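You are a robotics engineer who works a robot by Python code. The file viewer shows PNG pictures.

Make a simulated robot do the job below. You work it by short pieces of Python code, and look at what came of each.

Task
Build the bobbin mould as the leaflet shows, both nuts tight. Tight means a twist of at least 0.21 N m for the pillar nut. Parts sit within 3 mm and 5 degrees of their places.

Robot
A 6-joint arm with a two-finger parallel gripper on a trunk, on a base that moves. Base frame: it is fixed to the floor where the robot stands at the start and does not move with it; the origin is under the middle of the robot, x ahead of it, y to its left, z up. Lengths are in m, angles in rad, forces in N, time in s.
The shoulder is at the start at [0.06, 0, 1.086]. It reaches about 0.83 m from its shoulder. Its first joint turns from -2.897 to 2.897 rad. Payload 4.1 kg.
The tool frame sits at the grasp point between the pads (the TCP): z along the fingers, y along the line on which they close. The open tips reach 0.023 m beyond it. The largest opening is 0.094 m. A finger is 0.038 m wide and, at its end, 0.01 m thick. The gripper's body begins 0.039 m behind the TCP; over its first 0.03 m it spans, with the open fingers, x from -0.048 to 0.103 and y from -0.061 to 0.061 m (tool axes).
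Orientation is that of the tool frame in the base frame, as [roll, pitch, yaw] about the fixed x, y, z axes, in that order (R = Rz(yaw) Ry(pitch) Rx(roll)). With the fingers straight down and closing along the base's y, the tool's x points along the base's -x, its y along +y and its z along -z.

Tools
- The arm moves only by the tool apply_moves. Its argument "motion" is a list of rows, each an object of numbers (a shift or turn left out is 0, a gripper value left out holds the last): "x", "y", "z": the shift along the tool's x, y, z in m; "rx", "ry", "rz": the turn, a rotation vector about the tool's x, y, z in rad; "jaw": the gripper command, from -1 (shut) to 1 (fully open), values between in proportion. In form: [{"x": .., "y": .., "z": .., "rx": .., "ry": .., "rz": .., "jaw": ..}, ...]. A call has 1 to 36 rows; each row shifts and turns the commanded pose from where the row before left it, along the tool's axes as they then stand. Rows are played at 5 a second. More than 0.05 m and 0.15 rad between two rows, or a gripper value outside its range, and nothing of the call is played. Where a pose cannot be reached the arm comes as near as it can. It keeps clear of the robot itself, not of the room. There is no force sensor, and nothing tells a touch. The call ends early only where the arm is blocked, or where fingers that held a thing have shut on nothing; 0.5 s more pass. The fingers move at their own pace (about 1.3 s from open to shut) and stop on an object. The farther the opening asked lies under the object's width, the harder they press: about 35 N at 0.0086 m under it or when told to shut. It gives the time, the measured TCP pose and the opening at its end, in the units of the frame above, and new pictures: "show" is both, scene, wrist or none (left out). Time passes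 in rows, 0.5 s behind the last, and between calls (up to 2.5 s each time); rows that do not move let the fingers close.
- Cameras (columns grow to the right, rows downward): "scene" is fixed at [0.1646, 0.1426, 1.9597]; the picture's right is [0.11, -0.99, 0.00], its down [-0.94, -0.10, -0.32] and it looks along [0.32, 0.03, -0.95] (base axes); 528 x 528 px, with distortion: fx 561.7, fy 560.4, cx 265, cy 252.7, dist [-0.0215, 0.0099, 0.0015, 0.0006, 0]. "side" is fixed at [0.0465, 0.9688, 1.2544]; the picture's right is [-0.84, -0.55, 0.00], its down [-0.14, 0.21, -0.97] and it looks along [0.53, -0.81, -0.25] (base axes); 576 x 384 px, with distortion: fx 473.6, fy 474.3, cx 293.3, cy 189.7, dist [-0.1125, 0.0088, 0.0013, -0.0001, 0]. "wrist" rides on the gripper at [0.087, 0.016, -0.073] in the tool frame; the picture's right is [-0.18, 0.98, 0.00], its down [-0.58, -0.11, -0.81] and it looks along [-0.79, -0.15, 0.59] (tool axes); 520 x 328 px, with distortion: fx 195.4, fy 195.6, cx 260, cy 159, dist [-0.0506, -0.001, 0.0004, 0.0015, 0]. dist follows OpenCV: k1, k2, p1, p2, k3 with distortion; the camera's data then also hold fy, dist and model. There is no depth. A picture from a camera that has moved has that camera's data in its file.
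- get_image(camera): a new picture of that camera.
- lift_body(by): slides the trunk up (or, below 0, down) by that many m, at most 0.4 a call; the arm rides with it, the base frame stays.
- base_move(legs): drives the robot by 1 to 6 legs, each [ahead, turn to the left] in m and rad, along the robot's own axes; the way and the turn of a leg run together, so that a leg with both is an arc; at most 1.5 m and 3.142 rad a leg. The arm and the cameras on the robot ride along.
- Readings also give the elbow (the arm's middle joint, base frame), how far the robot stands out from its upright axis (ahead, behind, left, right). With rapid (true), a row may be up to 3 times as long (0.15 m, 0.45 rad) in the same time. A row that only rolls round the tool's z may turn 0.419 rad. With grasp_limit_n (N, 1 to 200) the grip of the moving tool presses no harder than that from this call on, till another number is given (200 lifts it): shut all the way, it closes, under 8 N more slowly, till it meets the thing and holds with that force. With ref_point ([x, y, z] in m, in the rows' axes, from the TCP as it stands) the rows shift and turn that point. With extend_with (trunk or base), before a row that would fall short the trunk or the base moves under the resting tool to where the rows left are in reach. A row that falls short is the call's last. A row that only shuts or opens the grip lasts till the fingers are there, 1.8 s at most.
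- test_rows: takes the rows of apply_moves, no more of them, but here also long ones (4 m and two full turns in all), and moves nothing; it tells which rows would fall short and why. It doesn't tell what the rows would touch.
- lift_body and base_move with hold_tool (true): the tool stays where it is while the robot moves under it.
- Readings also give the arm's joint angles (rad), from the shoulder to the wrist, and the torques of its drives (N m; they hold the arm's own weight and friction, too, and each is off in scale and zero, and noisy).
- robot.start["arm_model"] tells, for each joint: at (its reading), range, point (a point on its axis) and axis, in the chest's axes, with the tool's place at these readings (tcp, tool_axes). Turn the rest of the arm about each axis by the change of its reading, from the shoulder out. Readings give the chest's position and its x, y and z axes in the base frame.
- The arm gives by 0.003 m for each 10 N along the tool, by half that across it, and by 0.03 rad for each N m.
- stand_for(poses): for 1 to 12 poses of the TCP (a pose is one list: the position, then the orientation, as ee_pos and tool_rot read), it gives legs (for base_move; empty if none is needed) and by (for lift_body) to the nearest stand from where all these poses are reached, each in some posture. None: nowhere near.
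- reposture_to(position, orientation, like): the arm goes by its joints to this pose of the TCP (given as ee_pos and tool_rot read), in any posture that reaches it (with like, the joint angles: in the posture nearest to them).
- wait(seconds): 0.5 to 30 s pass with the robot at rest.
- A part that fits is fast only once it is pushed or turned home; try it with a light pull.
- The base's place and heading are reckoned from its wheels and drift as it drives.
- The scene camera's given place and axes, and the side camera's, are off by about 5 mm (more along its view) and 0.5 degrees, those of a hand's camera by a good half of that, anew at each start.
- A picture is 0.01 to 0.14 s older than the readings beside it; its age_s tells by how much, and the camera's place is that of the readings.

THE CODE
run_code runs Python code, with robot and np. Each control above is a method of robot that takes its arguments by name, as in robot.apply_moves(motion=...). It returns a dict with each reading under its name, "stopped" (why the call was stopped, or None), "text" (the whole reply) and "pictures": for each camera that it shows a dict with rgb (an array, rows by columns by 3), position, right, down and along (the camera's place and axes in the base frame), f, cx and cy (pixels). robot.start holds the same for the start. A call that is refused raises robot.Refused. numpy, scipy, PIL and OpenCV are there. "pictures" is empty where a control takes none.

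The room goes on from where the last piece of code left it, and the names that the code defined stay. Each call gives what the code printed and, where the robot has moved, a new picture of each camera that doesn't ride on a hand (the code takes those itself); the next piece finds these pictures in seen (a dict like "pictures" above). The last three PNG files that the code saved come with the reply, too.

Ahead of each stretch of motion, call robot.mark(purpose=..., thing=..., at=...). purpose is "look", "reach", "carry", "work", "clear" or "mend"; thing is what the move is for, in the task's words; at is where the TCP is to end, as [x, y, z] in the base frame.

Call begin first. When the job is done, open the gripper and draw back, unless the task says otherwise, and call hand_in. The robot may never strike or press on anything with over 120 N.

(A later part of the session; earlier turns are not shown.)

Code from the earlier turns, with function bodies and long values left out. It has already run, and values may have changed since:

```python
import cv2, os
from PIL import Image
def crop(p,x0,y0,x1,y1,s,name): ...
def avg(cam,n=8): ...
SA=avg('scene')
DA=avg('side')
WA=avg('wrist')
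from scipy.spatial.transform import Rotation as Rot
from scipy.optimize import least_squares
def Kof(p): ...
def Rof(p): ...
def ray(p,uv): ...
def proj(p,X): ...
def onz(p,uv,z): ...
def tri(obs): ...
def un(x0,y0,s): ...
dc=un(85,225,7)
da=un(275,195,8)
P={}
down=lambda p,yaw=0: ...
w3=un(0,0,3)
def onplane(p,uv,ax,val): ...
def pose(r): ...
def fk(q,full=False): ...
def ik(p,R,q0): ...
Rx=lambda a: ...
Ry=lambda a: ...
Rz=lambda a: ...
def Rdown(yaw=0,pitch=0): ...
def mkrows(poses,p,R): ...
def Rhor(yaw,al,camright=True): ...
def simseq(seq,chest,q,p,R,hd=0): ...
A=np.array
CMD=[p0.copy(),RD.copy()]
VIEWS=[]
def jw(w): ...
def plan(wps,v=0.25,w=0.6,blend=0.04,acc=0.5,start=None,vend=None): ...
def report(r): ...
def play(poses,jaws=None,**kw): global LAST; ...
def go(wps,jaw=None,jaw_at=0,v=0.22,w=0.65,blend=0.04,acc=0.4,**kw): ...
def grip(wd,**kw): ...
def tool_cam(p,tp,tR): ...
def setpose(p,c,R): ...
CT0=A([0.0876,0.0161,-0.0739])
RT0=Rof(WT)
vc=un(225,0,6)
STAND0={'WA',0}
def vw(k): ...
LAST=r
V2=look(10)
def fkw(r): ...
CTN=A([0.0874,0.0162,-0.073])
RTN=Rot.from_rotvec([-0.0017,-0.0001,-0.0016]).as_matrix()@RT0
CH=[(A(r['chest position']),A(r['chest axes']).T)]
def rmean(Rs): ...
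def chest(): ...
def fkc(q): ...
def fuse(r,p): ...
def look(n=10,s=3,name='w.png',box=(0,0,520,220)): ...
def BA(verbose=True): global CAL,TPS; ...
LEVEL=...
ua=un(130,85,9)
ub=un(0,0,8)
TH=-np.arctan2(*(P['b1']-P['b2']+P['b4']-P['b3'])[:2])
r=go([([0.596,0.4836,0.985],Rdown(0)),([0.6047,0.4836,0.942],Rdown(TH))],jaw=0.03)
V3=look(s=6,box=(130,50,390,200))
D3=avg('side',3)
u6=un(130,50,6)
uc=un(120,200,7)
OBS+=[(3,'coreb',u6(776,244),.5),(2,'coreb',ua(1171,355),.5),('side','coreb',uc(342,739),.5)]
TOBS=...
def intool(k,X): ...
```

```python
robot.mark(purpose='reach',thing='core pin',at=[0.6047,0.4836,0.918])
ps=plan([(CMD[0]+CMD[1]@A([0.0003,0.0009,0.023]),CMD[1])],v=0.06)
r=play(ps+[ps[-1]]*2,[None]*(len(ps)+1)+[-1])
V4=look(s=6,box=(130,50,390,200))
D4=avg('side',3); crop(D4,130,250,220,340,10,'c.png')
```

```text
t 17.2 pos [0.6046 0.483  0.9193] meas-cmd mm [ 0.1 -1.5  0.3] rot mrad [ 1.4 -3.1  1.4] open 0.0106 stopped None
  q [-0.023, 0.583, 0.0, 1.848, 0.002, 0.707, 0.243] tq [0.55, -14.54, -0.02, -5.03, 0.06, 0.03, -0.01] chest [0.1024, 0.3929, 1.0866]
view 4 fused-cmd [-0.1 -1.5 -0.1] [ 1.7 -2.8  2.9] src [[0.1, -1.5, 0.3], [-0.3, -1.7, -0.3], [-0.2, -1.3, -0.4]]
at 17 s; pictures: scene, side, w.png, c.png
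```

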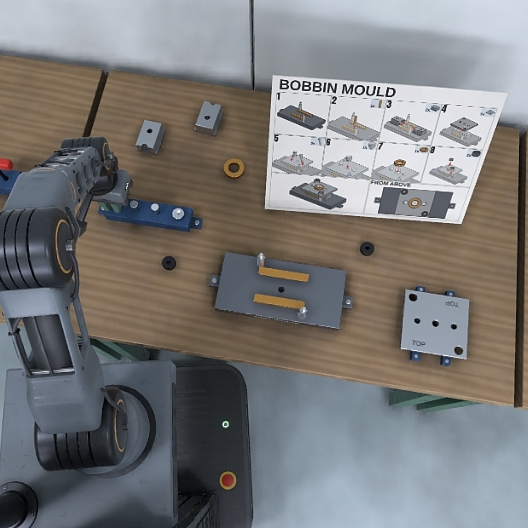

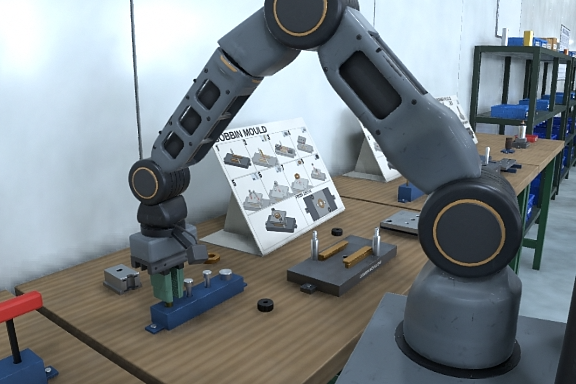

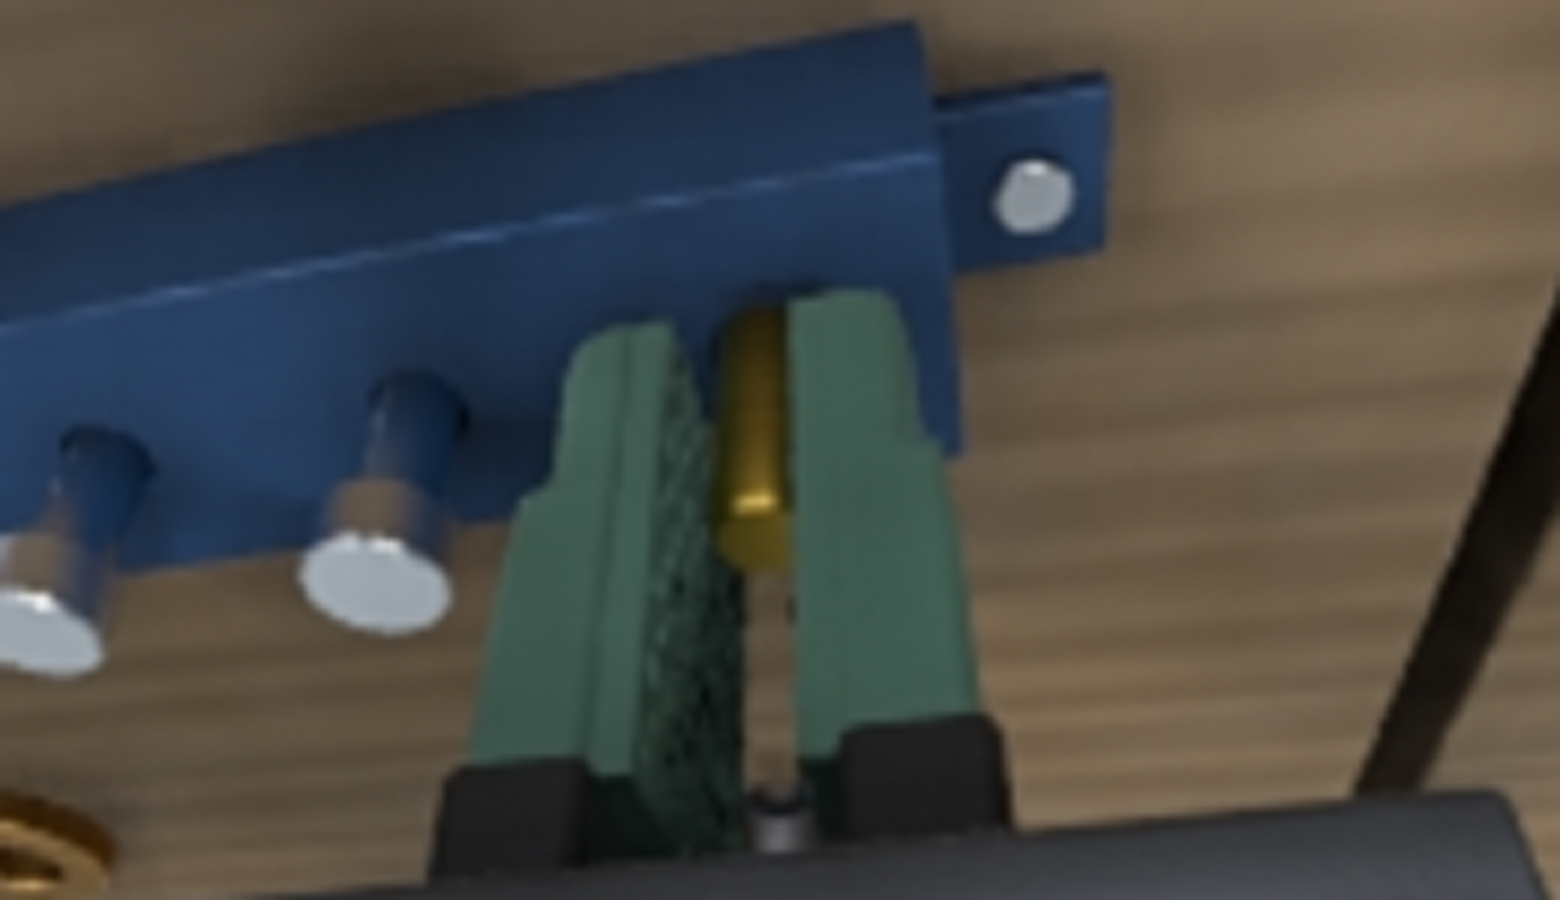

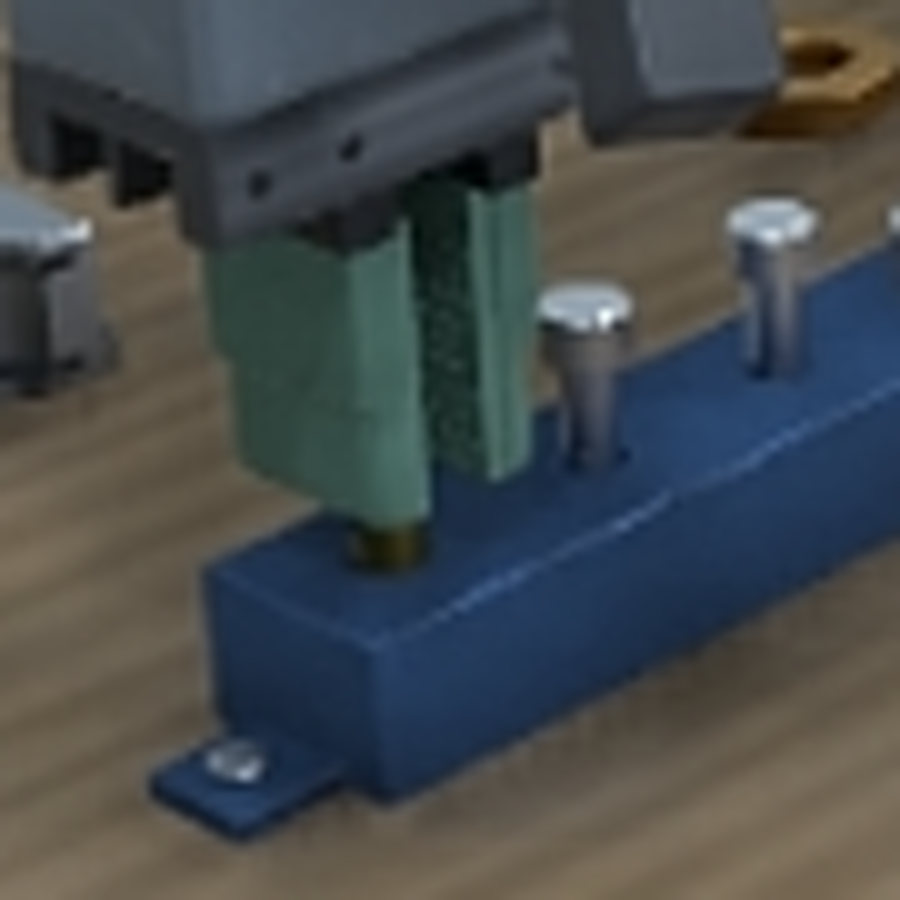

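```python
for k,uv in dict(ap1=u6(376,583),hscrL=u6(1034,198),hold_c2=u6(939,154),hold_c2b=u6(916,17),hold_c1=u6(964,458)).items(): OBS.append((4,k,uv,.35))
robot.mark(purpose='carry',thing='core pin',at=[0.462,0.125,0.913])
c=CMD[0].copy(); R=CMD[1].copy()
r=go([(c+[0,0,0.035],R,0.07),(c+[0,0,0.08],R),([0.472,0.23,1.0],R),([0.462,0.1263,0.985],R),([0.462,0.1263,0.952],R,0.08)],blend=0.05)
V5=look()
D5=avg('side',3); crop(D5,290,190,400,290,10,'c.png'); crop(V5,170,10,350,150,8,'b.png')
```

```text
t 20.8 pos [0.4606 0.1247 0.9508] meas-cmd mm [-1.4 -1.6 -1.2] rot mrad [ 2.3 -4.2  4.4] open 0.0106 stopped None
  q [0.906, 0.414, 0.0, 2.009, 0.005, 0.717, -0.689] tq [0.36, -12.77, 0.07, -5.2, 0.1, -0.01, -0.03] chest [0.1024, 0.3927, 1.0866]
view 5 fused-cmd [-0.6 -1.5 -1.1] [ 1.7 -3.6  4. ] src [[-1.4, -1.6, -1.2], [0.3, -1.4, -1.2], [-0.9, -1.4, -0.8]]
at 21 s; pictures: scene, side, w.png, c.png, b.png
```

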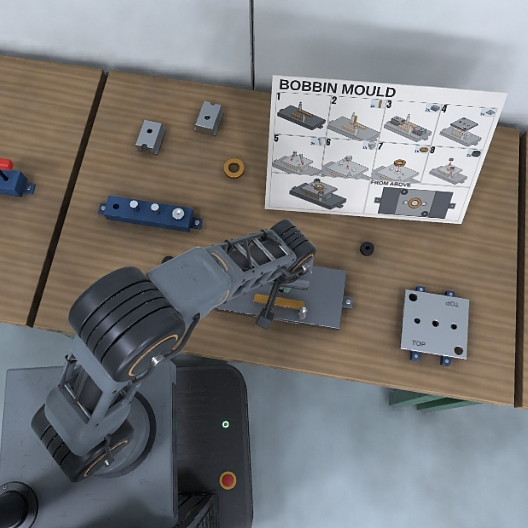

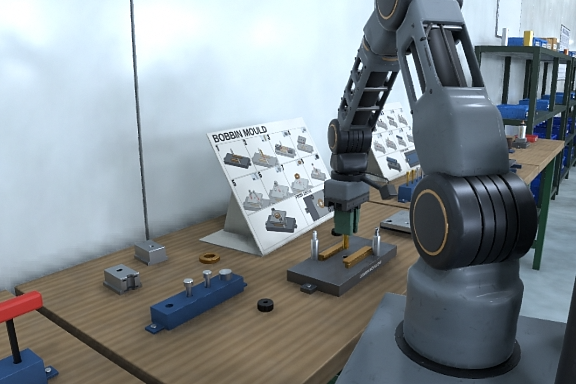

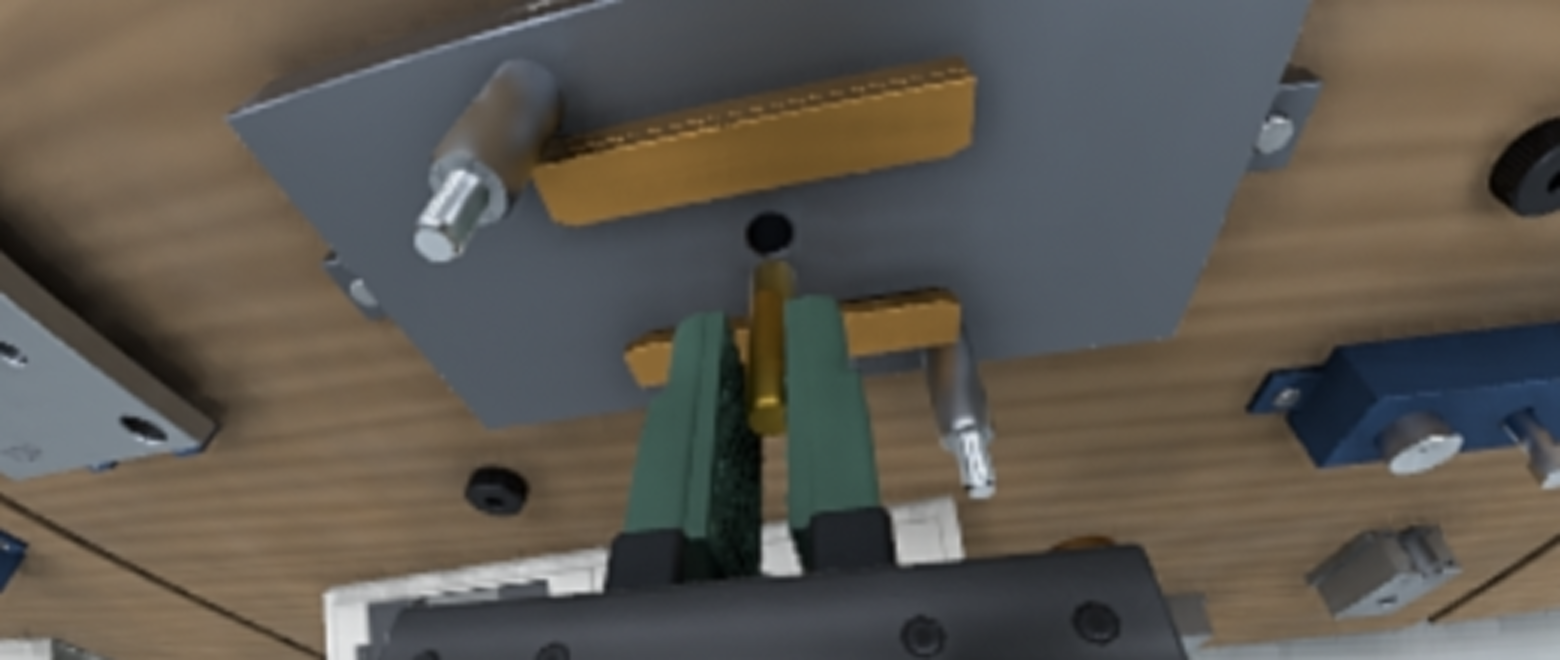

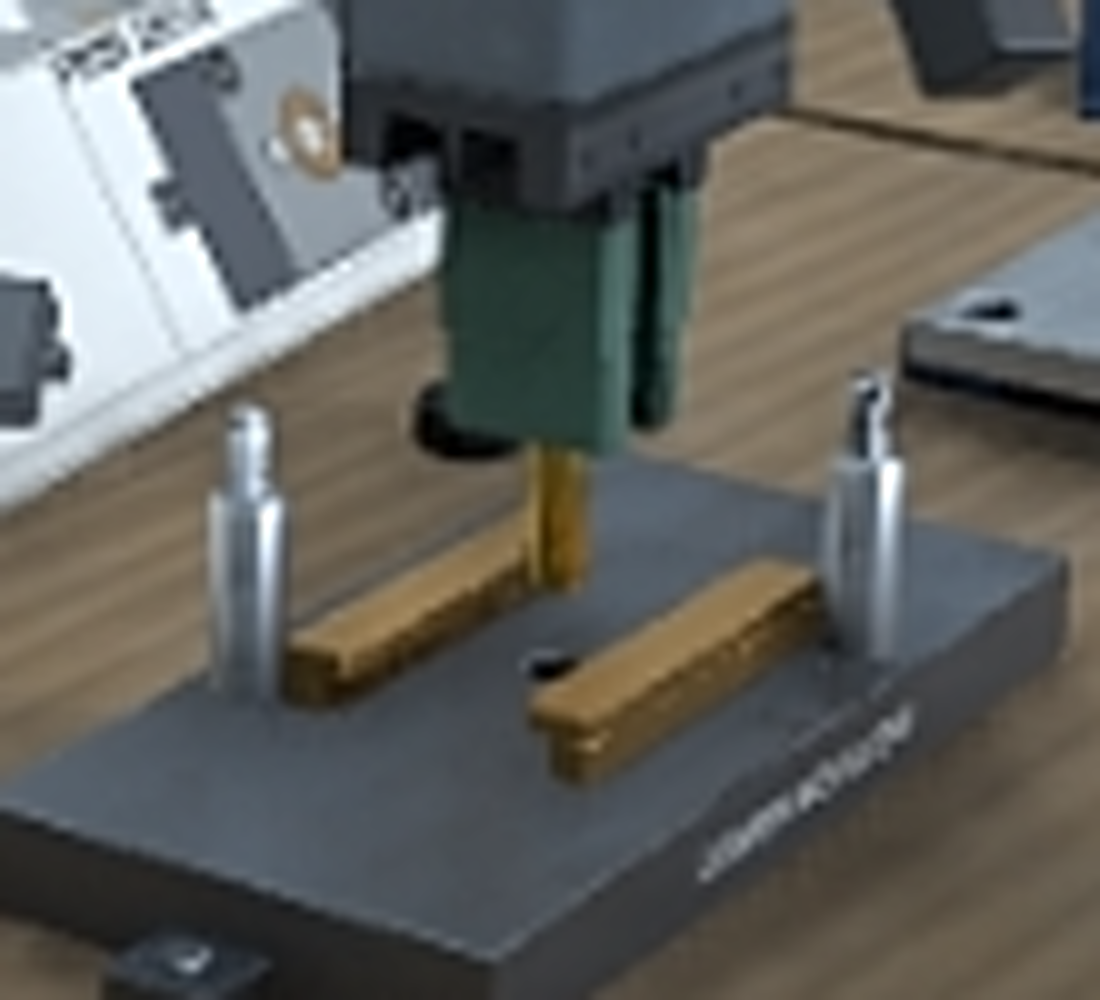

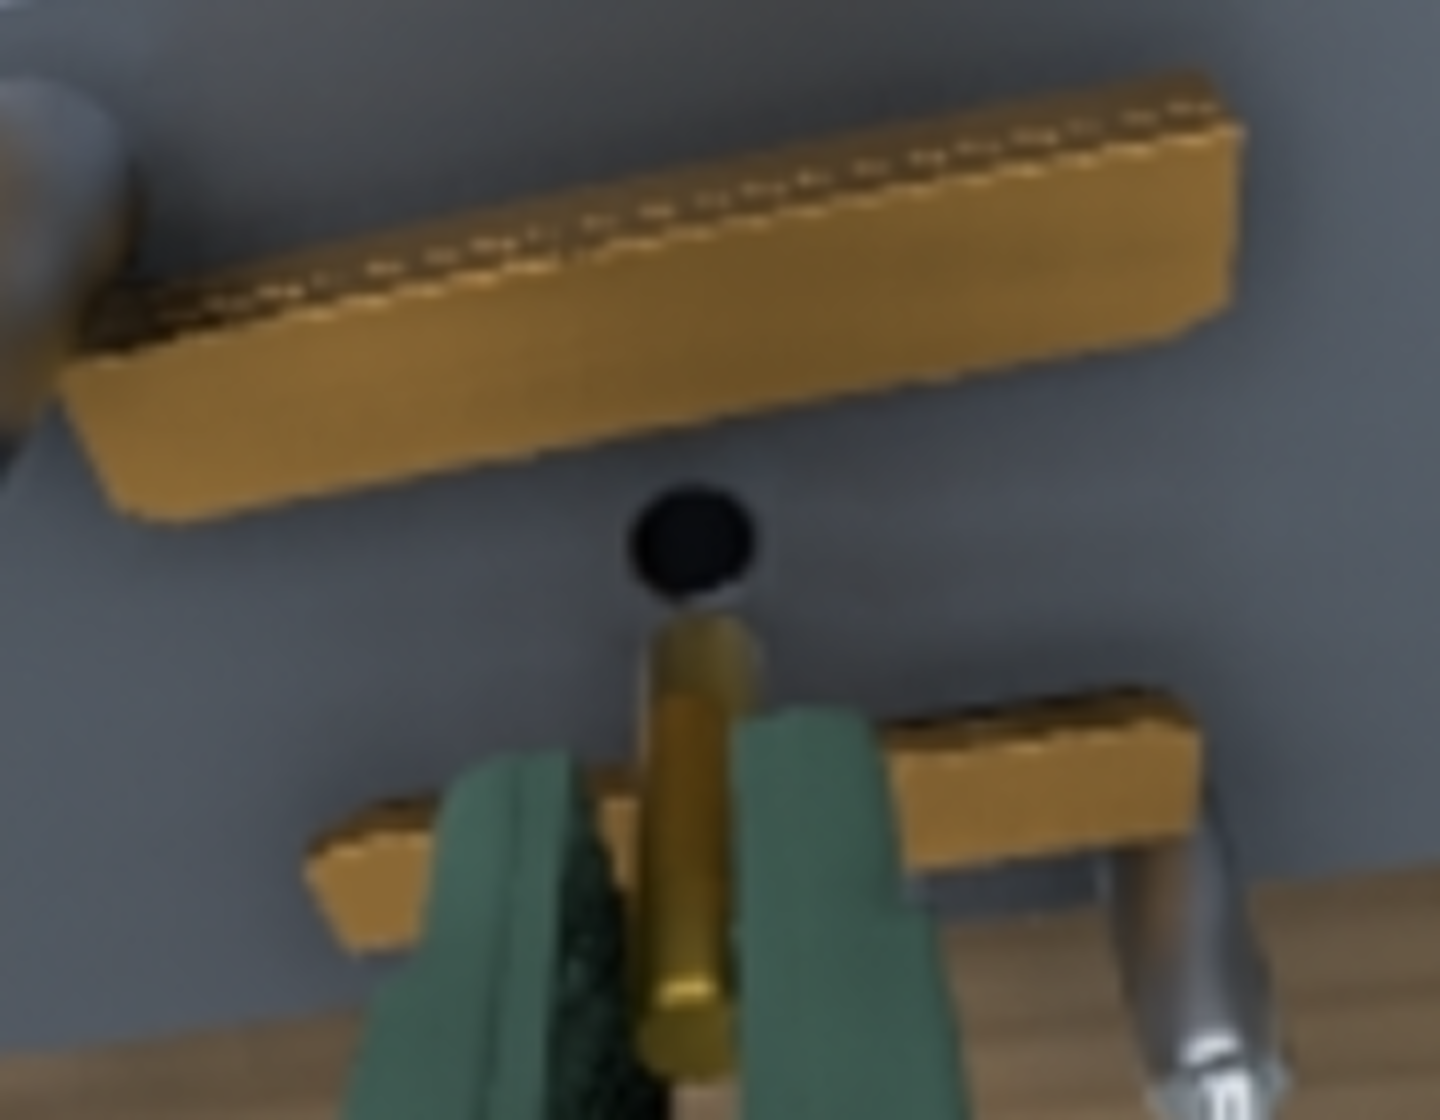

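```python
u8=un(170,10,8); uc=un(290,190,10)
for k,uv in dict(hole=u8(692,543),b3=w3(228,119),b2=w3(487,427),b1=w3(1176,338),pil2=w3(436,243),pil1=w3(982,490),nutB=w3(493,498),bscrL=w3(1276,134),bush=w3(1425,453),ph1=w3(143,431),pl1=w3(201,447),slA=w3(1389,601)).items(): OBS.append((5,k,uv,.35))
# rail top corners: n=near rail, f=far rail; L=left(+y), R=right; o=outer, i=inner end of lead-in
new={'nLo':[(5,u8(1244,124)),(0,vc(1119,288))],'nRo':[(5,u8(55,372))],'nLi':[(5,u8(1176,335)),(0,vc(1050,381))],'nRi':[(5,u8(180,524)),(0,vc(555,425))],
 'fLo':[(5,u8(1194,830)),(0,vc(967,625))],'fRo':[(5,u8(348,955))],'fLi':[(5,u8(1158,718)),(0,vc(965,565))],'fRi':[(5,u8(340,846))],'nLe':[(5,u8(1230,305)),(0,vc(1084,367))],'nRe':[(5,u8(122,514)),(0,vc(524,417))],'fLe':[(5,u8(1203,728)),(0,vc(988,571))],'fRe':[(5,u8(303,866))]}
for k,o in new.items():
    P[k]=onz(CAL[4] if 0 else setpose(V5,V5['tp']+V5['tR']@CAL['T']['position'],V5['tR']@Rof(CAL['T'])),o[0][1],0.885)
    for v,uv in o: OBS.append((v,k,uv,.5))
OBS+=[('side','nLo',da(584,540),.6),('side','fLo',da(348,481),.6),('side','fRo',da(552,363),.8)]
LEVEL.append(list(new))
TOBS+=[('side',5,[-0.0187,0.015,0.0227],uc(449,429),.6),('side',5,[0.0187,0.015,0.0227],uc(602,456),.6)]
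BA(verbose=['hole','pil1','pil2','b1','b2','b3','b4','pc']+list(new))
print('hole in tool',intool(5,P['hole']),TPS[5][0]-CMD[0])
tp,tR=TPS[5]
def tocam(c,tp,tR): return setpose(c,tR.T@(c['position']-tp),tR.T@Rof(c))
ct=tocam(CAL['side'],tp,tR)
print('pin by side',onplane(ct,uc(560,455),1,0),onplane(ct,uc(557,583),1,0),'hole by side',onplane(ct,da(563,491),1,0))
print('pin top by wrist',onplane(CAL['T'],u8(695,1035),2,0.0102))
def overlay(p,cam,curves,box,s,name):
    x0,y0,x1,y1=box; im=cv2.resize(p['rgb'][y0:y1,x0:x1],None,fx=s,fy=s,interpolation=cv2.INTER_CUBIC).copy()
    cols=[(255,0,0),(0,255,0),(255,255,0),(0,255,255),(255,0,255)]
    for i,c in enumerate(curves):
        uv=(proj(cam,A(c).reshape(-1,3))-[x0,y0]+.5)*s-.5
        for q in uv:
            if np.abs(q).max()<5000: cv2.circle(im,tuple(int(round(a*16)) for a in q),16,cols[i%5],-1,cv2.LINE_AA,4)
    Image.fromarray(im).save(name)
def circ(c,r,R=np.eye(3),n=36):
    a=np.linspace(0,2*np.pi,n,endpoint=False); return A(c)+r*(np.outer(np.cos(a),R[:,0])+np.outer(np.sin(a),R[:,1]))
def seg(a,b,n=20): return np.linspace(A(a,float),A(b,float),n)
overlay(V5,CAL['T'],[circ(intool(5,P['hole']),0.0065),circ([0,0,0.0102],0.005),circ([0,0,0.058],0.006)],(235,60,280,150),14,'a.png')
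```

```text
cost 112.21526865660397 288
scene [ 0.0095 -0.0016  0.0037 -0.0079  0.0067 -0.0064] 
side [ 0.     -0.0057  0.0035  0.0012  0.0024 -0.0021] 
wrist [ 0.0002  0.0014  0.0035 -0.0057 -0.0014 -0.0017] +- [0.0003 0.0003 0.0004 0.0014 0.0017 0.0014] 
stand [ 0.0035 -0.0034 -0.0071]
b1 [0.5294 0.2447 0.8718] [0.5 0.5 0.6]
b2 [ 0.5114 -0.0035  0.8718] [0.8 0.8 0.6]
b3 [0.3946 0.0043 0.8717] [0.7 0.8 0.6]
b4 [0.4101 0.2518 0.8717] [0.6 0.7 0.6]
fLe [0.4871 0.1722 0.8854] [0.8 0.6 0.7]
fLi [0.4847 0.1675 0.8854] [0.8 0.6 0.7]
fLo [0.5009 0.1714 0.8854] [0.8 0.6 0.7]
fRe [0.4806 0.0725 0.8854] [0.9 0.8 0.7]
fRi [0.479  0.0779 0.8854] [0.9 0.8 0.7]
fRo [0.4949 0.0713 0.8855] [1.  0.9 0.7]
hole [0.4613 0.1238 0.8718] [0.6 0.6 0.6]
nLe [0.4432 0.1753 0.8855] [0.6 0.6 0.7]
nLi [0.4448 0.1706 0.8854] [0.7 0.6 0.7]
nLo [0.4293 0.1765 0.8854] [0.6 0.6 0.7]
nRe [0.4364 0.0757 0.8854] [0.7 0.7 0.7]
nRi [0.4388 0.0808 0.8855] [0.7 0.7 0.7]
nRo [0.4232 0.0771 0.8854] [0.7 0.8 0.7]
pc [ 0.4215 -0.1835  0.8757] [1.  1.2 0.8]
pil1 [0.5102 0.1688 0.9328] [0.8 0.5 0.7]
pil2 [0.4128 0.0795 0.9327] [0.6 0.7 0.7]
outlier side pl4 [ 0.0009 -1.0149]
hole in tool [ 0.0004 -0.0014  0.0785] [-0.0004 -0.0013 -0.0017]
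pin by side [-0.0005  0.      0.0307] [-0.      0.      0.0589] hole by side [-0.0001  0.      0.077 ]
pin top by wrist [ 0.0004 -0.0008  0.0102]
at 21 s; pictures: a.png
```

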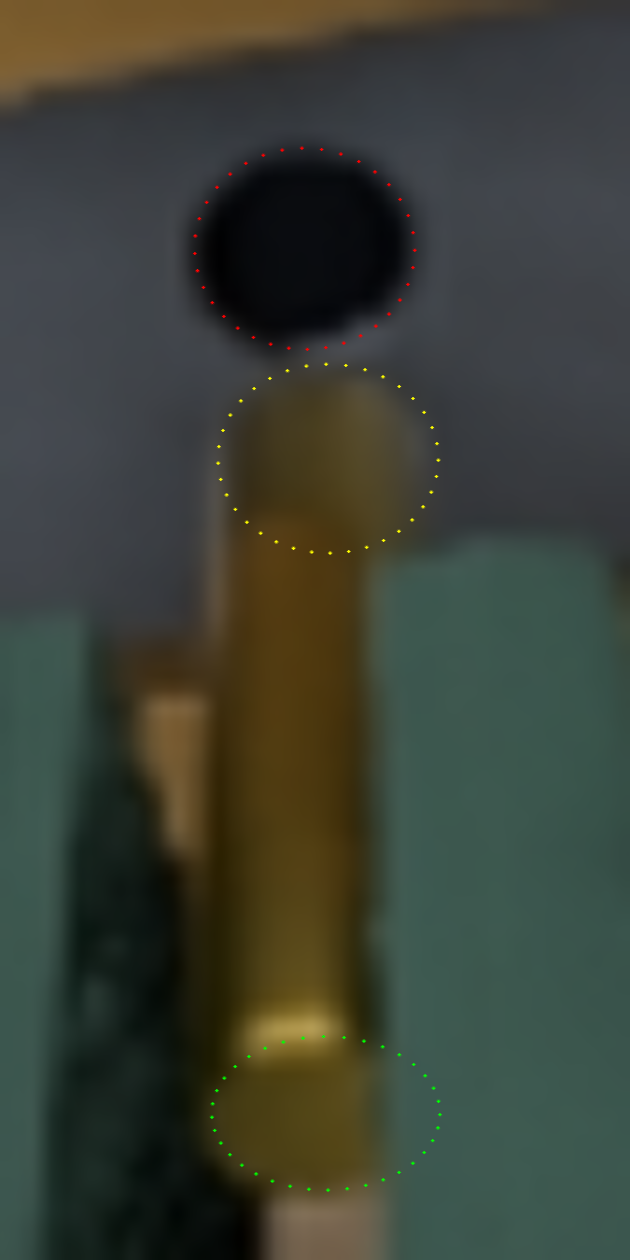

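```python
robot.mark(purpose='carry',thing='core pin',at=[0.4613,0.1238,0.912])
c=CMD[0]+CMD[1]@A([0.0005,-0.0013,0]); R=CMD[1].copy()
r=go([(c-[0,0,0.012],R,0.05),(c-[0,0,0.026],R,0.025)])
V6=look(s=8,box=(170,10,350,170))
```

```text
t 22.2 pos [0.4604 0.1249 0.9226] meas-cmd mm [-1.  -0.1 -3.4] rot mrad [ 3.3 -4.2  3.4] open 0.0106 stopped None
  q [0.909, 0.476, 0.0, 2.014, 0.007, 0.651, -0.693] tq [0.56, -13.72, 0.09, -4.84, 0.03, 0.02, 0.01] chest [0.1024, 0.3928, 1.0866]
view 6 fused-cmd [-0.8 -0.8 -2.1] [ 2.3 -3.5  4. ] src [[-1.0, -0.1, -3.4], [-0.6, -1.1, -1.6], [-0.7, -1.2, -1.3]]
at 22 s; pictures: scene, side, w.png
```

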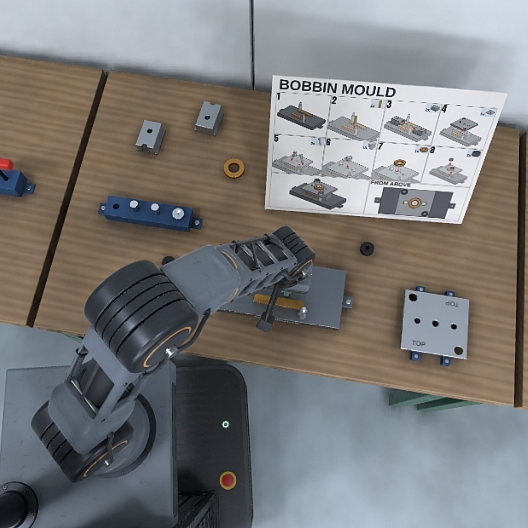

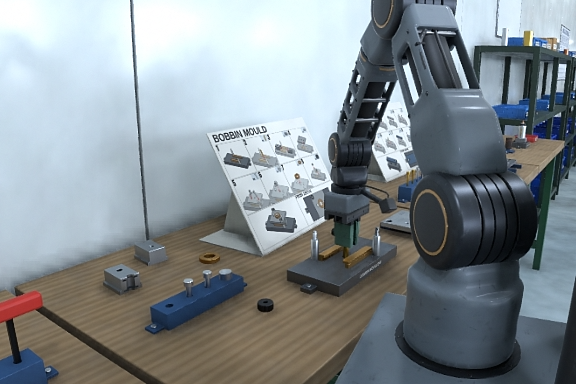

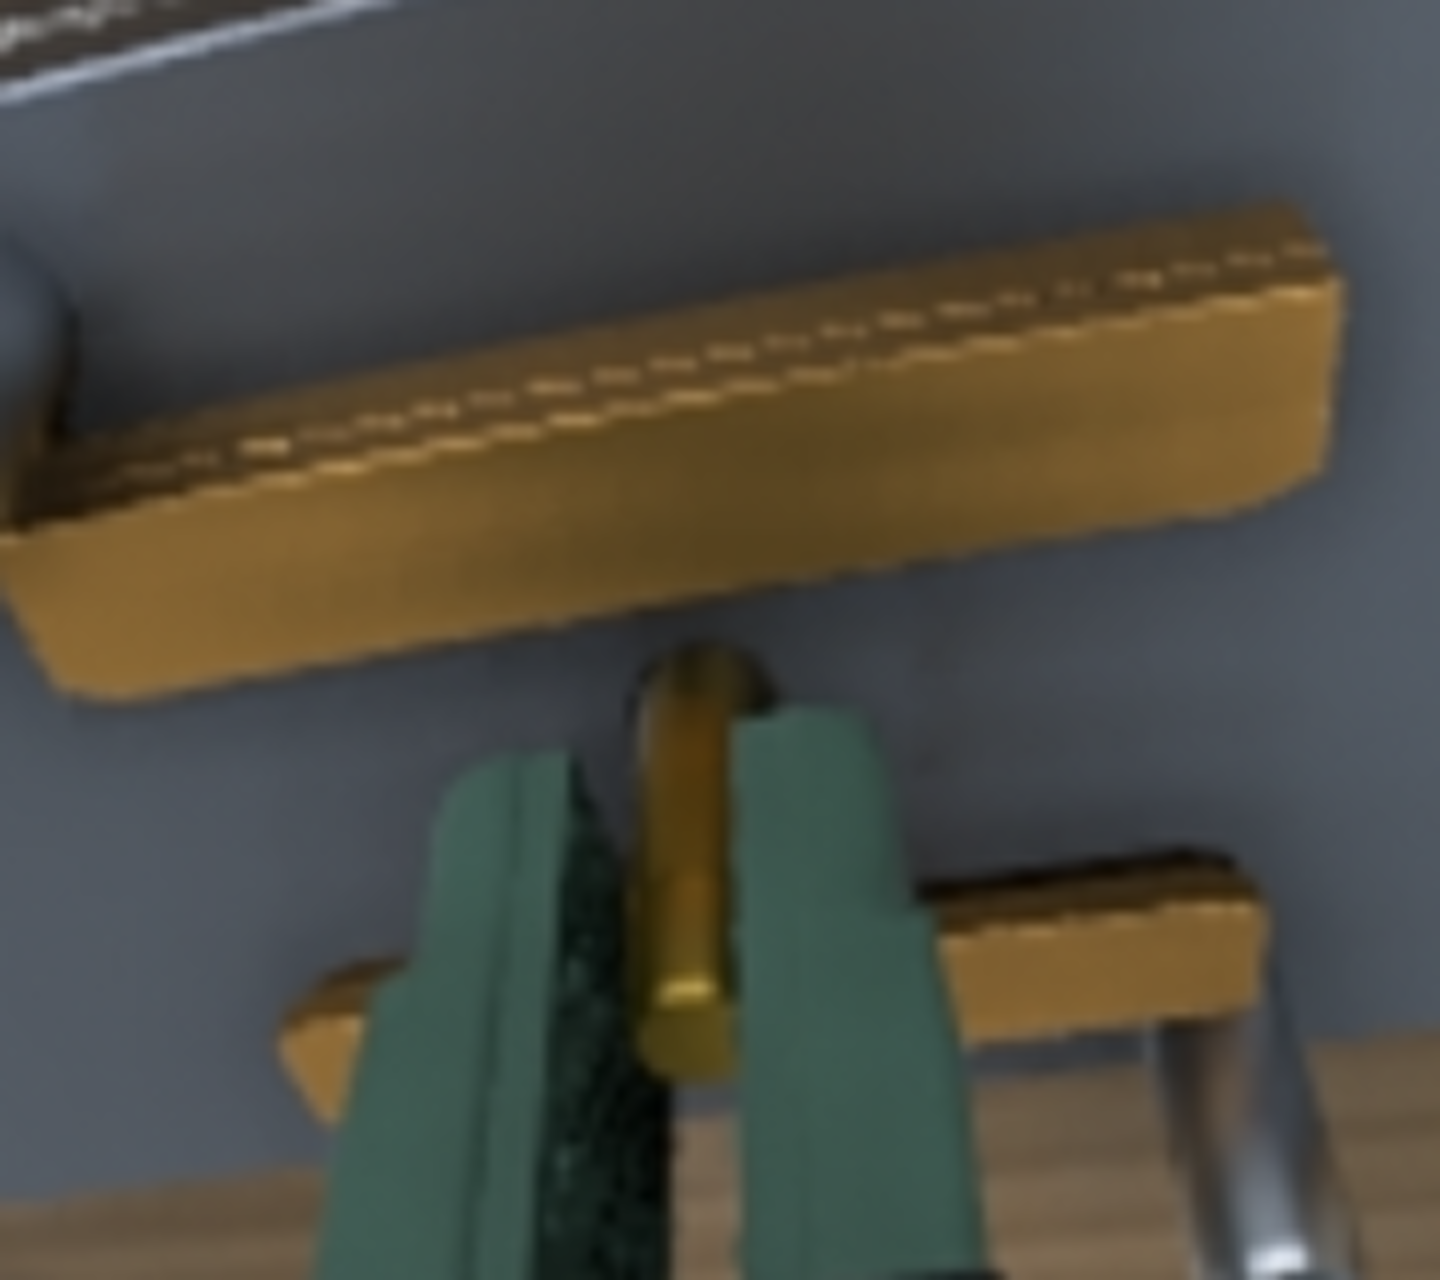

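```python
robot.mark(purpose='work',thing='core pin',at=[0.4613,0.1238,0.911])
r=go([(CMD[0]-[0,0,0.015],CMD[1],0.025)])
V7=look(s=6,box=(170,10,350,170))
```

```text
t 23.3 pos [0.4596 0.1256 0.9152] meas-cmd mm [-1.8  0.6  4.2] rot mrad [ 1.5 -2.1  4.4] open 0.0106 stopped None
  q [0.908, 0.501, 0.0, 2.016, 0.005, 0.623, -0.691] tq [0.43, -8.9, 0.08, -2.7, 0.06, -0.2, -0.01] chest [0.1021, 0.3931, 1.0859]
view 7 fused-cmd [-1.  -0.4  3.5] [ 1.3 -2.8  4. ] src [[-1.8, 0.6, 4.2], [-0.6, -0.9, 3.4], [-0.7, -1.0, 3.0]]
at 23 s; pictures: scene, side, w.png
```

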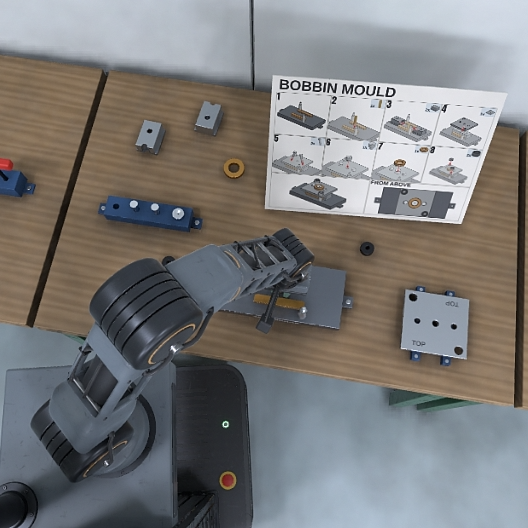

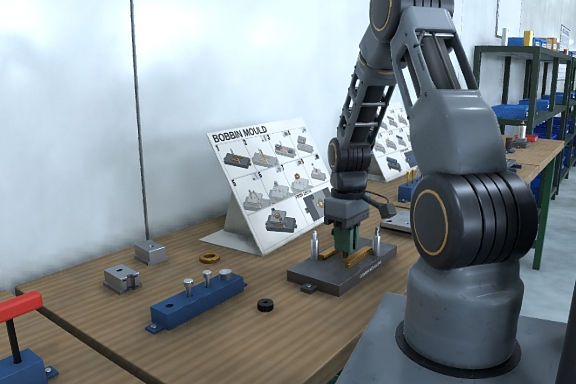

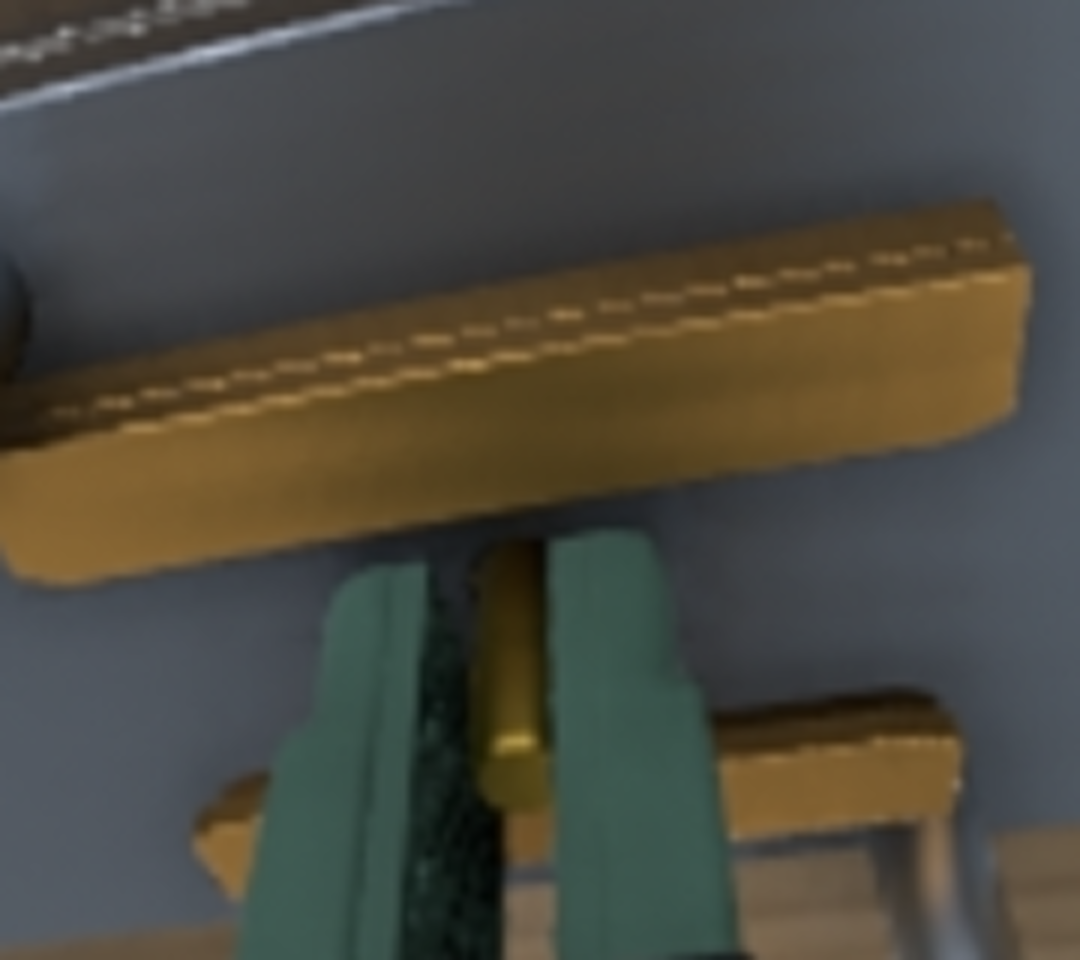

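```python
from scipy.ndimage import map_coordinates, gaussian_filter
def boxpts(x0,x1,y0,y1,z0,z1): return A([[x,y,z] for x in(x0,x1) for y in(y0,y1) for z in(z0,z1)])
def hullmask(cam,sets,shape,dil=2):
    m=np.zeros(shape[:2],np.uint8)
    for s_ in sets:
        s_=A(s_); Y=(s_-cam['position'])@Rof(cam); s_=s_[(Y[:,2]>0.004)&(np.hypot(Y[:,0],Y[:,1])<2.2*Y[:,2])]
        if len(s_)>=3: cv2.fillConvexPoly(m,cv2.convexHull(np.round(proj(cam,s_)).astype(np.int32)),1)
    return cv2.dilate(m,np.ones((2*dil+1,2*dil+1),np.uint8))
def handmask(w,extra=()):
    h=w/2; s_=[boxpts(-.019,.019,g*h,g*(h+.01),0,.023) for g in(1,-1)]+[boxpts(-.019,.019,g*h,g*(h+.014),-.04,.001) for g in(1,-1)]+list(extra)
    m=hullmask(CAL['T'],s_,(328,520),3); cv2.fillConvexPoly(m,A([[128,198],[385,177],[440,328],[88,328]],np.int32),1); return m
def findedges(v,cam,X,Tn,mask,rng=2.5,thr=4):
    if 'g' not in v: v['g']=[gaussian_filter(v['rgb'][...,c].astype(float),0.6) for c in range(3)]
    Y=(X-cam['position'])@Rof(cam); ok=(Y[:,2]>0.01)&(np.hypot(Y[:,0],Y[:,1])<1.9*Y[:,2])
    uv=proj(cam,X); t=proj(cam,X+1e-4*Tn)-uv; t/=np.linalg.norm(t,axis=1)[:,None]+1e-12; n=np.c_[-t[:,1],t[:,0]]
    H,W_=v['rgb'].shape[:2]; ok&=(uv[:,0]>3)&(uv[:,0]<W_-4)&(uv[:,1]>3)&(uv[:,1]<H-4)
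    ii=np.clip(np.round(np.nan_to_num(uv)),0,[W_-1,H-1]).astype(int); ok&=mask[ii[:,1],ii[:,0]]==0
    s=np.arange(-rng-.5,rng+.51,.1); pr=0
    for o in(-1,0,1):
        q=uv[:,None]+s[None,:,None]*n[:,None]+o*t[:,None]
        pr=pr+np.stack([map_coordinates(g,[q[...,1],q[...,0]],order=3,mode='nearest') for g in v['g']],-1)/3
    gr=np.linalg.norm(pr[:,10:]-pr[:,:-10],axis=-1); k=gr.argmax(1); ok&=(k>0)&(k<gr.shape[1]-1)&(gr.max(1)>thr)
    return ok,uv+s[5:-5][k][:,None]*n,n
def E_seg(a,b,n=16): a,b=A(a,float),A(b,float); s=(np.arange(n)+.5)/n*.92+.04; return a+np.outer(s,b-a),np.tile((b-a)/np.linalg.norm(b-a),(n,1))
def E_circ(c,r,R=np.eye(3),n=24,a0=0,a1=2*np.pi):
    a=np.linspace(a0,a1,n,endpoint=False); return A(c)+r*(np.outer(np.cos(a),R[:,0])+np.outer(np.sin(a),R[:,1])),-np.outer(np.sin(a),R[:,0])+np.outer(np.cos(a),R[:,1])
def E_all(es): return np.concatenate([e[0] for e in es]),np.concatenate([e[1] for e in es])
def wcam(tp,tR): return setpose(WA,tp+tR@CAL['T']['position'],tR@Rof(CAL['T']))
BM=dict(hx=.059,hy=.124,ri=.0201,ro=.036,rl=.05,rh=.0136,px=.0457,py=.0477,ph=.061,pr=.0035,hr=.0065)
def base_edges(m,parts=('base','rail','pil','hole')):
    es=[]; hx,hy=m['hx'],m['hy']
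    for g in(1,-1):
        if 'base' in parts: es+=[E_seg([g*hx,-hy,0],[g*hx,hy,0],50),E_seg([-hx,g*hy,0],[hx,g*hy,0],30)]
        if 'rail' in parts: es+=[E_seg([g*m['ri'],-.044,m['rh']],[g*m['ri'],.044,m['rh']],25),E_seg([g*m['ro'],-.05,m['rh']],[g*m['ro'],.05,m['rh']],25)]+[E_seg([g*.023,h*m['rl'],m['rh']],[g*.035,h*m['rl'],m['rh']],6) for h in(1,-1)]
        if 'pil' in parts: es+=[E_circ([g*m['px'],g*m['py'],m['ph']],m['pr'],n=14)]
    if 'hole' in parts: es+=[E_circ([0,0,0],m['hr'])]
    return E_all(es)
MO=A([0.4614,0.1240,0.8718]); TH=-0.065; MR=Rz(TH)
def tomould(tp,tR): return MR.T@(tp-MO),MR.T@tR
def cyl(c,r,z0,z1): return np.r_[circ([c[0],c[1],z0],r,n=12),circ([c[0],c[1],z1],r,n=12)]
def fitbase(ks,free=(),parts=('base','rail'),held=(),occ=(),show=None,rotsig=.002,its=(4,2.5,1.5),init=None):
    vs=[VIEWS[k] for k in ks]; ini=[tomould(v['tp'],v['tR']) for v in vs]; nf=len(free)
    x=np.r_[[BM[f] for f in free],np.zeros(6*len(ks))]
    def unp(x):
        m=dict(BM); m.update(zip(free,x[:nf]))
        return m,[(a+x[nf+6*i:nf+6*i+3],Rot.from_rotvec(x[nf+6*i+3:nf+6*i+6]).as_matrix()@b) for i,(a,b) in enumerate(ini)]
    for rng in its:
        m,tps=unp(x); X,Tn=base_edges(m,parts); M=[]
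        for v,tp in zip(vs,tps):
            cam=wcam(*tp); mk=handmask(v['open'],held)|hullmask(cam,[cyl([g*m['px'],g*m['py']],.008,0,.043) for g in(1,-1)]+[cyl([g*m['px'],g*m['py']],.004,.043,.061) for g in(1,-1)]+list(occ),(328,520))
            M.append(findedges(v,cam,X,Tn,mk,rng))
        def res(x):
            m,tps=unp(x); X,_=base_edges(m,parts)
            return np.concatenate([((proj(wcam(*tp),X[ok])-uv[ok])*n[ok]).sum(1)/.4 for tp,(ok,uv,n) in zip(tps,M)]+[x[nf:]/np.tile([.002]*3+[rotsig]*3,len(ks))])
        s=least_squares(res,x,loss='cauchy',x_scale=1e-3); x=s.x
    m,tps=unp(x); print('n',len(s.fun),'med res px',np.median(np.abs(s.fun))*.4,{f:round(m[f]*1e3,2) for f in free})
    for i,(k,tp) in enumerate(zip(ks,tps)):
        VIEWS[k]['m']=tp; print(k,'tool in mould mm',np.round(tp[0]*1e3,2),'corr',np.round(x[nf+6*i:nf+6*i+6]*1e3,1))
    if show is not None:
        i=ks.index(show); ok=M[i][0]; overlay(vs[i],wcam(*tps[i]),[base_edges(m,parts)[0][ok]],(0,0,520,220),3,'fit.png')
    return m
heldpin=[cyl([0,0],.006,.01,.06)]
m=fitbase([5,6,7],free=('hx','hy','ri','ro','rl','rh'),held=heldpin,show=7)
c3=CAL[3]; print('slide top/bottom',onplane(c3,u6(696,806),0,P['slA_c3'][0]),onplane(c3,u6(705,705),0,P['slA_c3'][0]))
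cd=CAL['side']; print(onplane(cd,dc(255,388),1,P['slA_c4'][1]),onplane(cd,dc(246,488),1,P['slA_c4'][1]+.005))
```

```text
n 532 med res px 0.10498236735552649 {'hx': np.float64(60.02), 'hy': np.float64(125.03), 'ri': np.float64(20.14), 'ro': np.float64(36.15), 'rl': np.float64(50.12), 'rh': np.float64(14.22)}
5 tool in mould mm [-0.39  1.34 79.24] corr [-0.3  0.5  0.1 -1.2  0.3  0.5]
6 tool in mould mm [-0.59  0.02 52.36] corr [ 0.2 -0.2  0.3 -0.2  1.4  0.6]
7 tool in mould mm [-0.73  0.55 42.4 ] corr [ 0.3  0.  -0.3  0.1  0.7  0.6]
slide top/bottom [0.7459 0.4272 0.8786] [0.7459 0.4285 0.8507]
[0.7496 0.4668 0.8786] [0.7516 0.4718 0.8509]
at 23 s; pictures: fit.png
```

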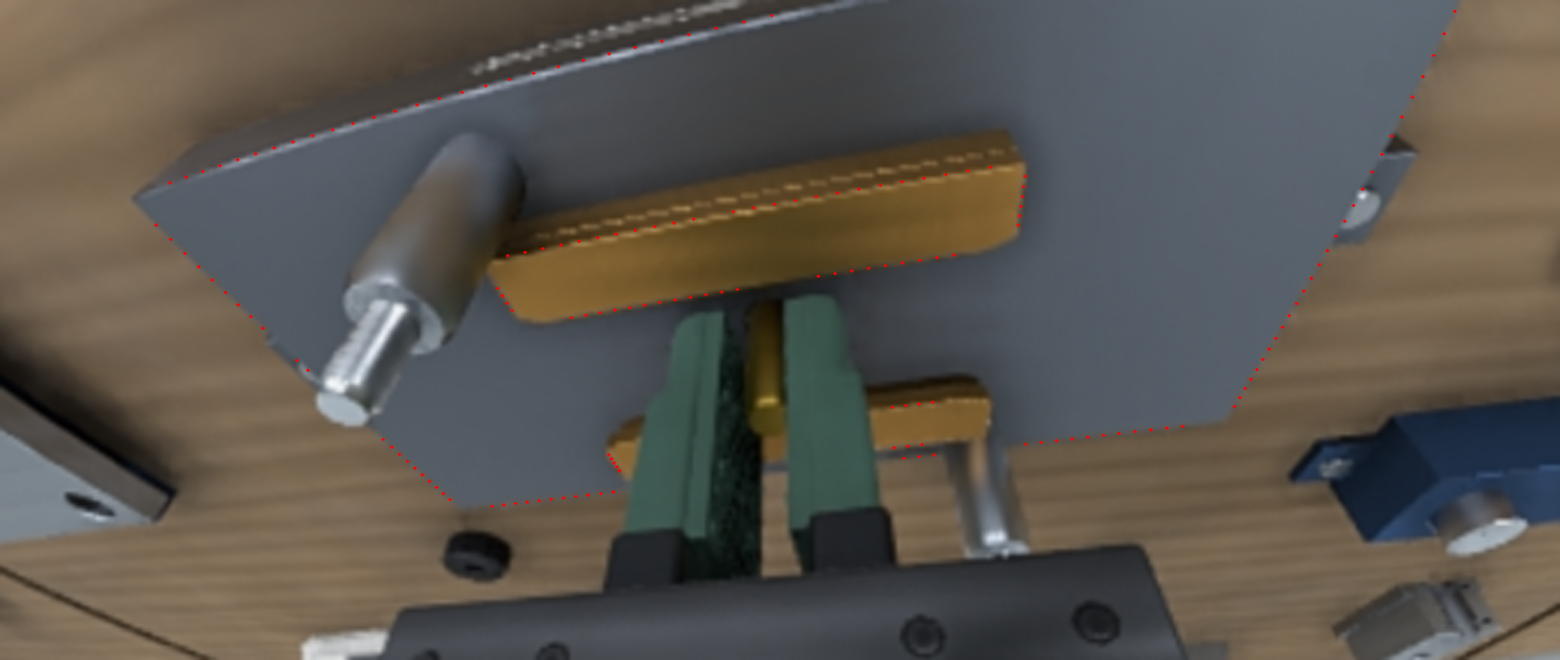

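```python
BM.update(hx=.06,hy=.125,ri=.02015,ro=.03615,rl=.0501,rh=.0142)
robot.mark(purpose='work',thing='core pin',at=[0.4613,0.1238,0.910])
r=go([(CMD[0]+[0.0004,-0.0003,-0.007],CMD[1],0.015)])
V8=look(s=5,box=(170,10,350,170))
m=fitbase([8],held=heldpin)
```

```text
t 24.1 pos [0.4617 0.1237 0.9115] meas-cmd mm [-0.1 -1.   7.5] rot mrad [ 3.1 -7.2  2.4] open 0.0106 stopped None
  q [0.908, 0.51, 0.0, 2.012, 0.009, 0.616, -0.695] tq [0.38, -4.99, 0.17, -1.3, -0.07, -0.4, 0.03] chest [0.1018, 0.3934, 1.0857]
view 8 fused-cmd [ 0.  -0.6  7.4] [ 1.5 -6.8  3.4] src [[-0.1, -1.0, 7.5], [0.1, 0.4, 7.6], [0.1, -1.2, 7.1]]
n 172 med res px 0.1033616801959415 {}
8 tool in mould mm [ 0.21  0.45 39.75] corr [-0.2  0.3  0.1 -0.9  0.5  1.2]
at 24 s; pictures: scene, side, w.png
```

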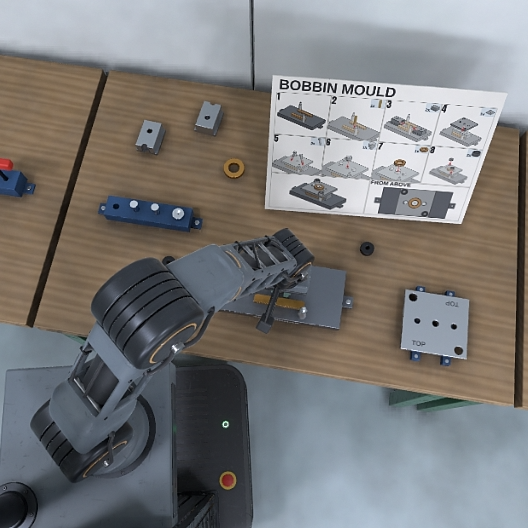

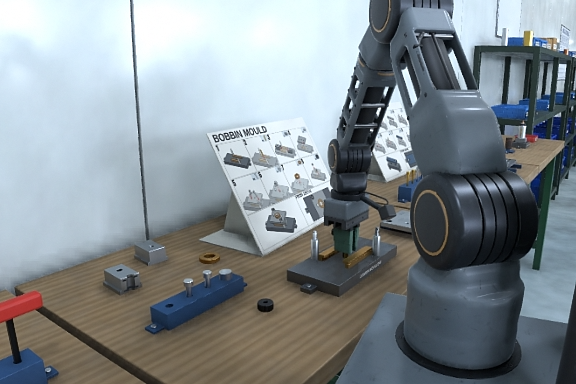

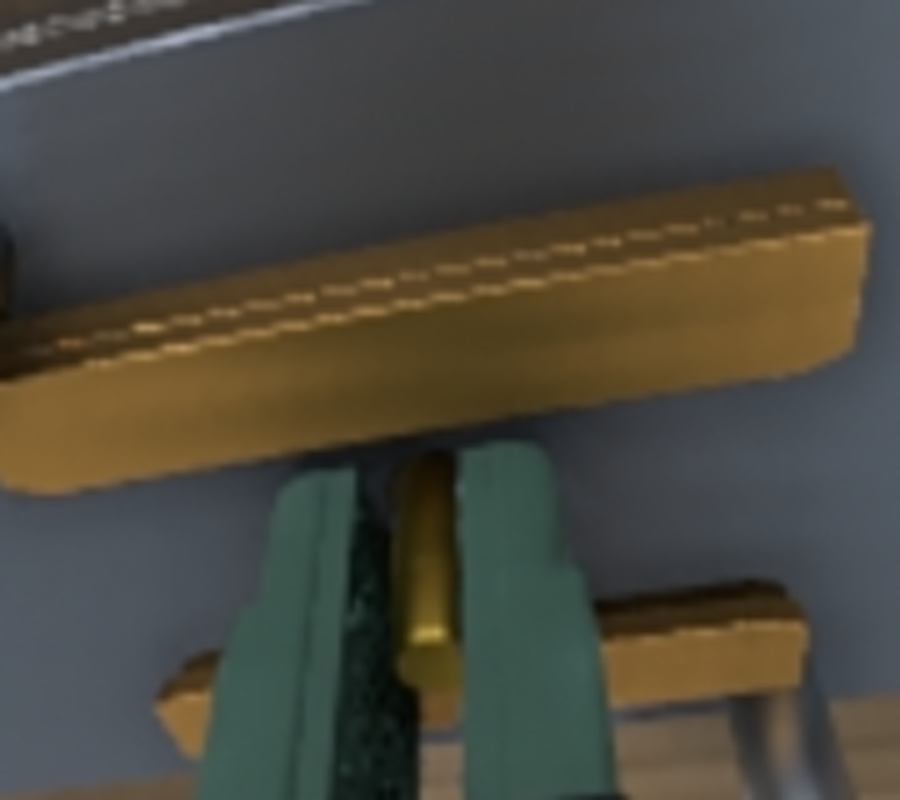

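```python
def zon(cam,uv,xy):
    d=ray(cam,uv); c=cam['position']; t=((A(xy[:2])-c[:2])@d[:2])/(d[:2]@d[:2]); return (c+t*d)
for k,uv in((7,u8(695,1035)),(8,un(170,10,5)(436,665))):
    print('pin top',zon(wcam(*VIEWS[k]['m']),uv,[0,0]))
print('base bottom',zon(CAL[2],ub(664,600),P['b1']),zon(cd,da(97,686),P['b1']),zon(cd,da(510,815),P['b4']),zon(CAL[0],vc(1478,43),P['b4']))
c7=wcam(*V7['m'])
overlay(V7,c7,[circ([-.0457,-.0477,.061],.0035),circ([-.0457,-.0477,.044],.0075),circ([-.0457,-.0477,.0],.008)],(90,30,190,160),9,'a.png')
crop(DA,95,232,175,300,16,'b.png')
crop(V3,232,155,292,200,20,'c.png')
```

```text
pin top [-0.0001 -0.0004  0.0313]
pin top [-0.     -0.0001  0.0324]
base bottom [0.5294 0.2447 0.8496] [0.5292 0.2447 0.8484] [0.4108 0.2521 0.8494] [0.4098 0.2519 0.8503]
at 24 s; pictures: a.png, b.png, c.png
```

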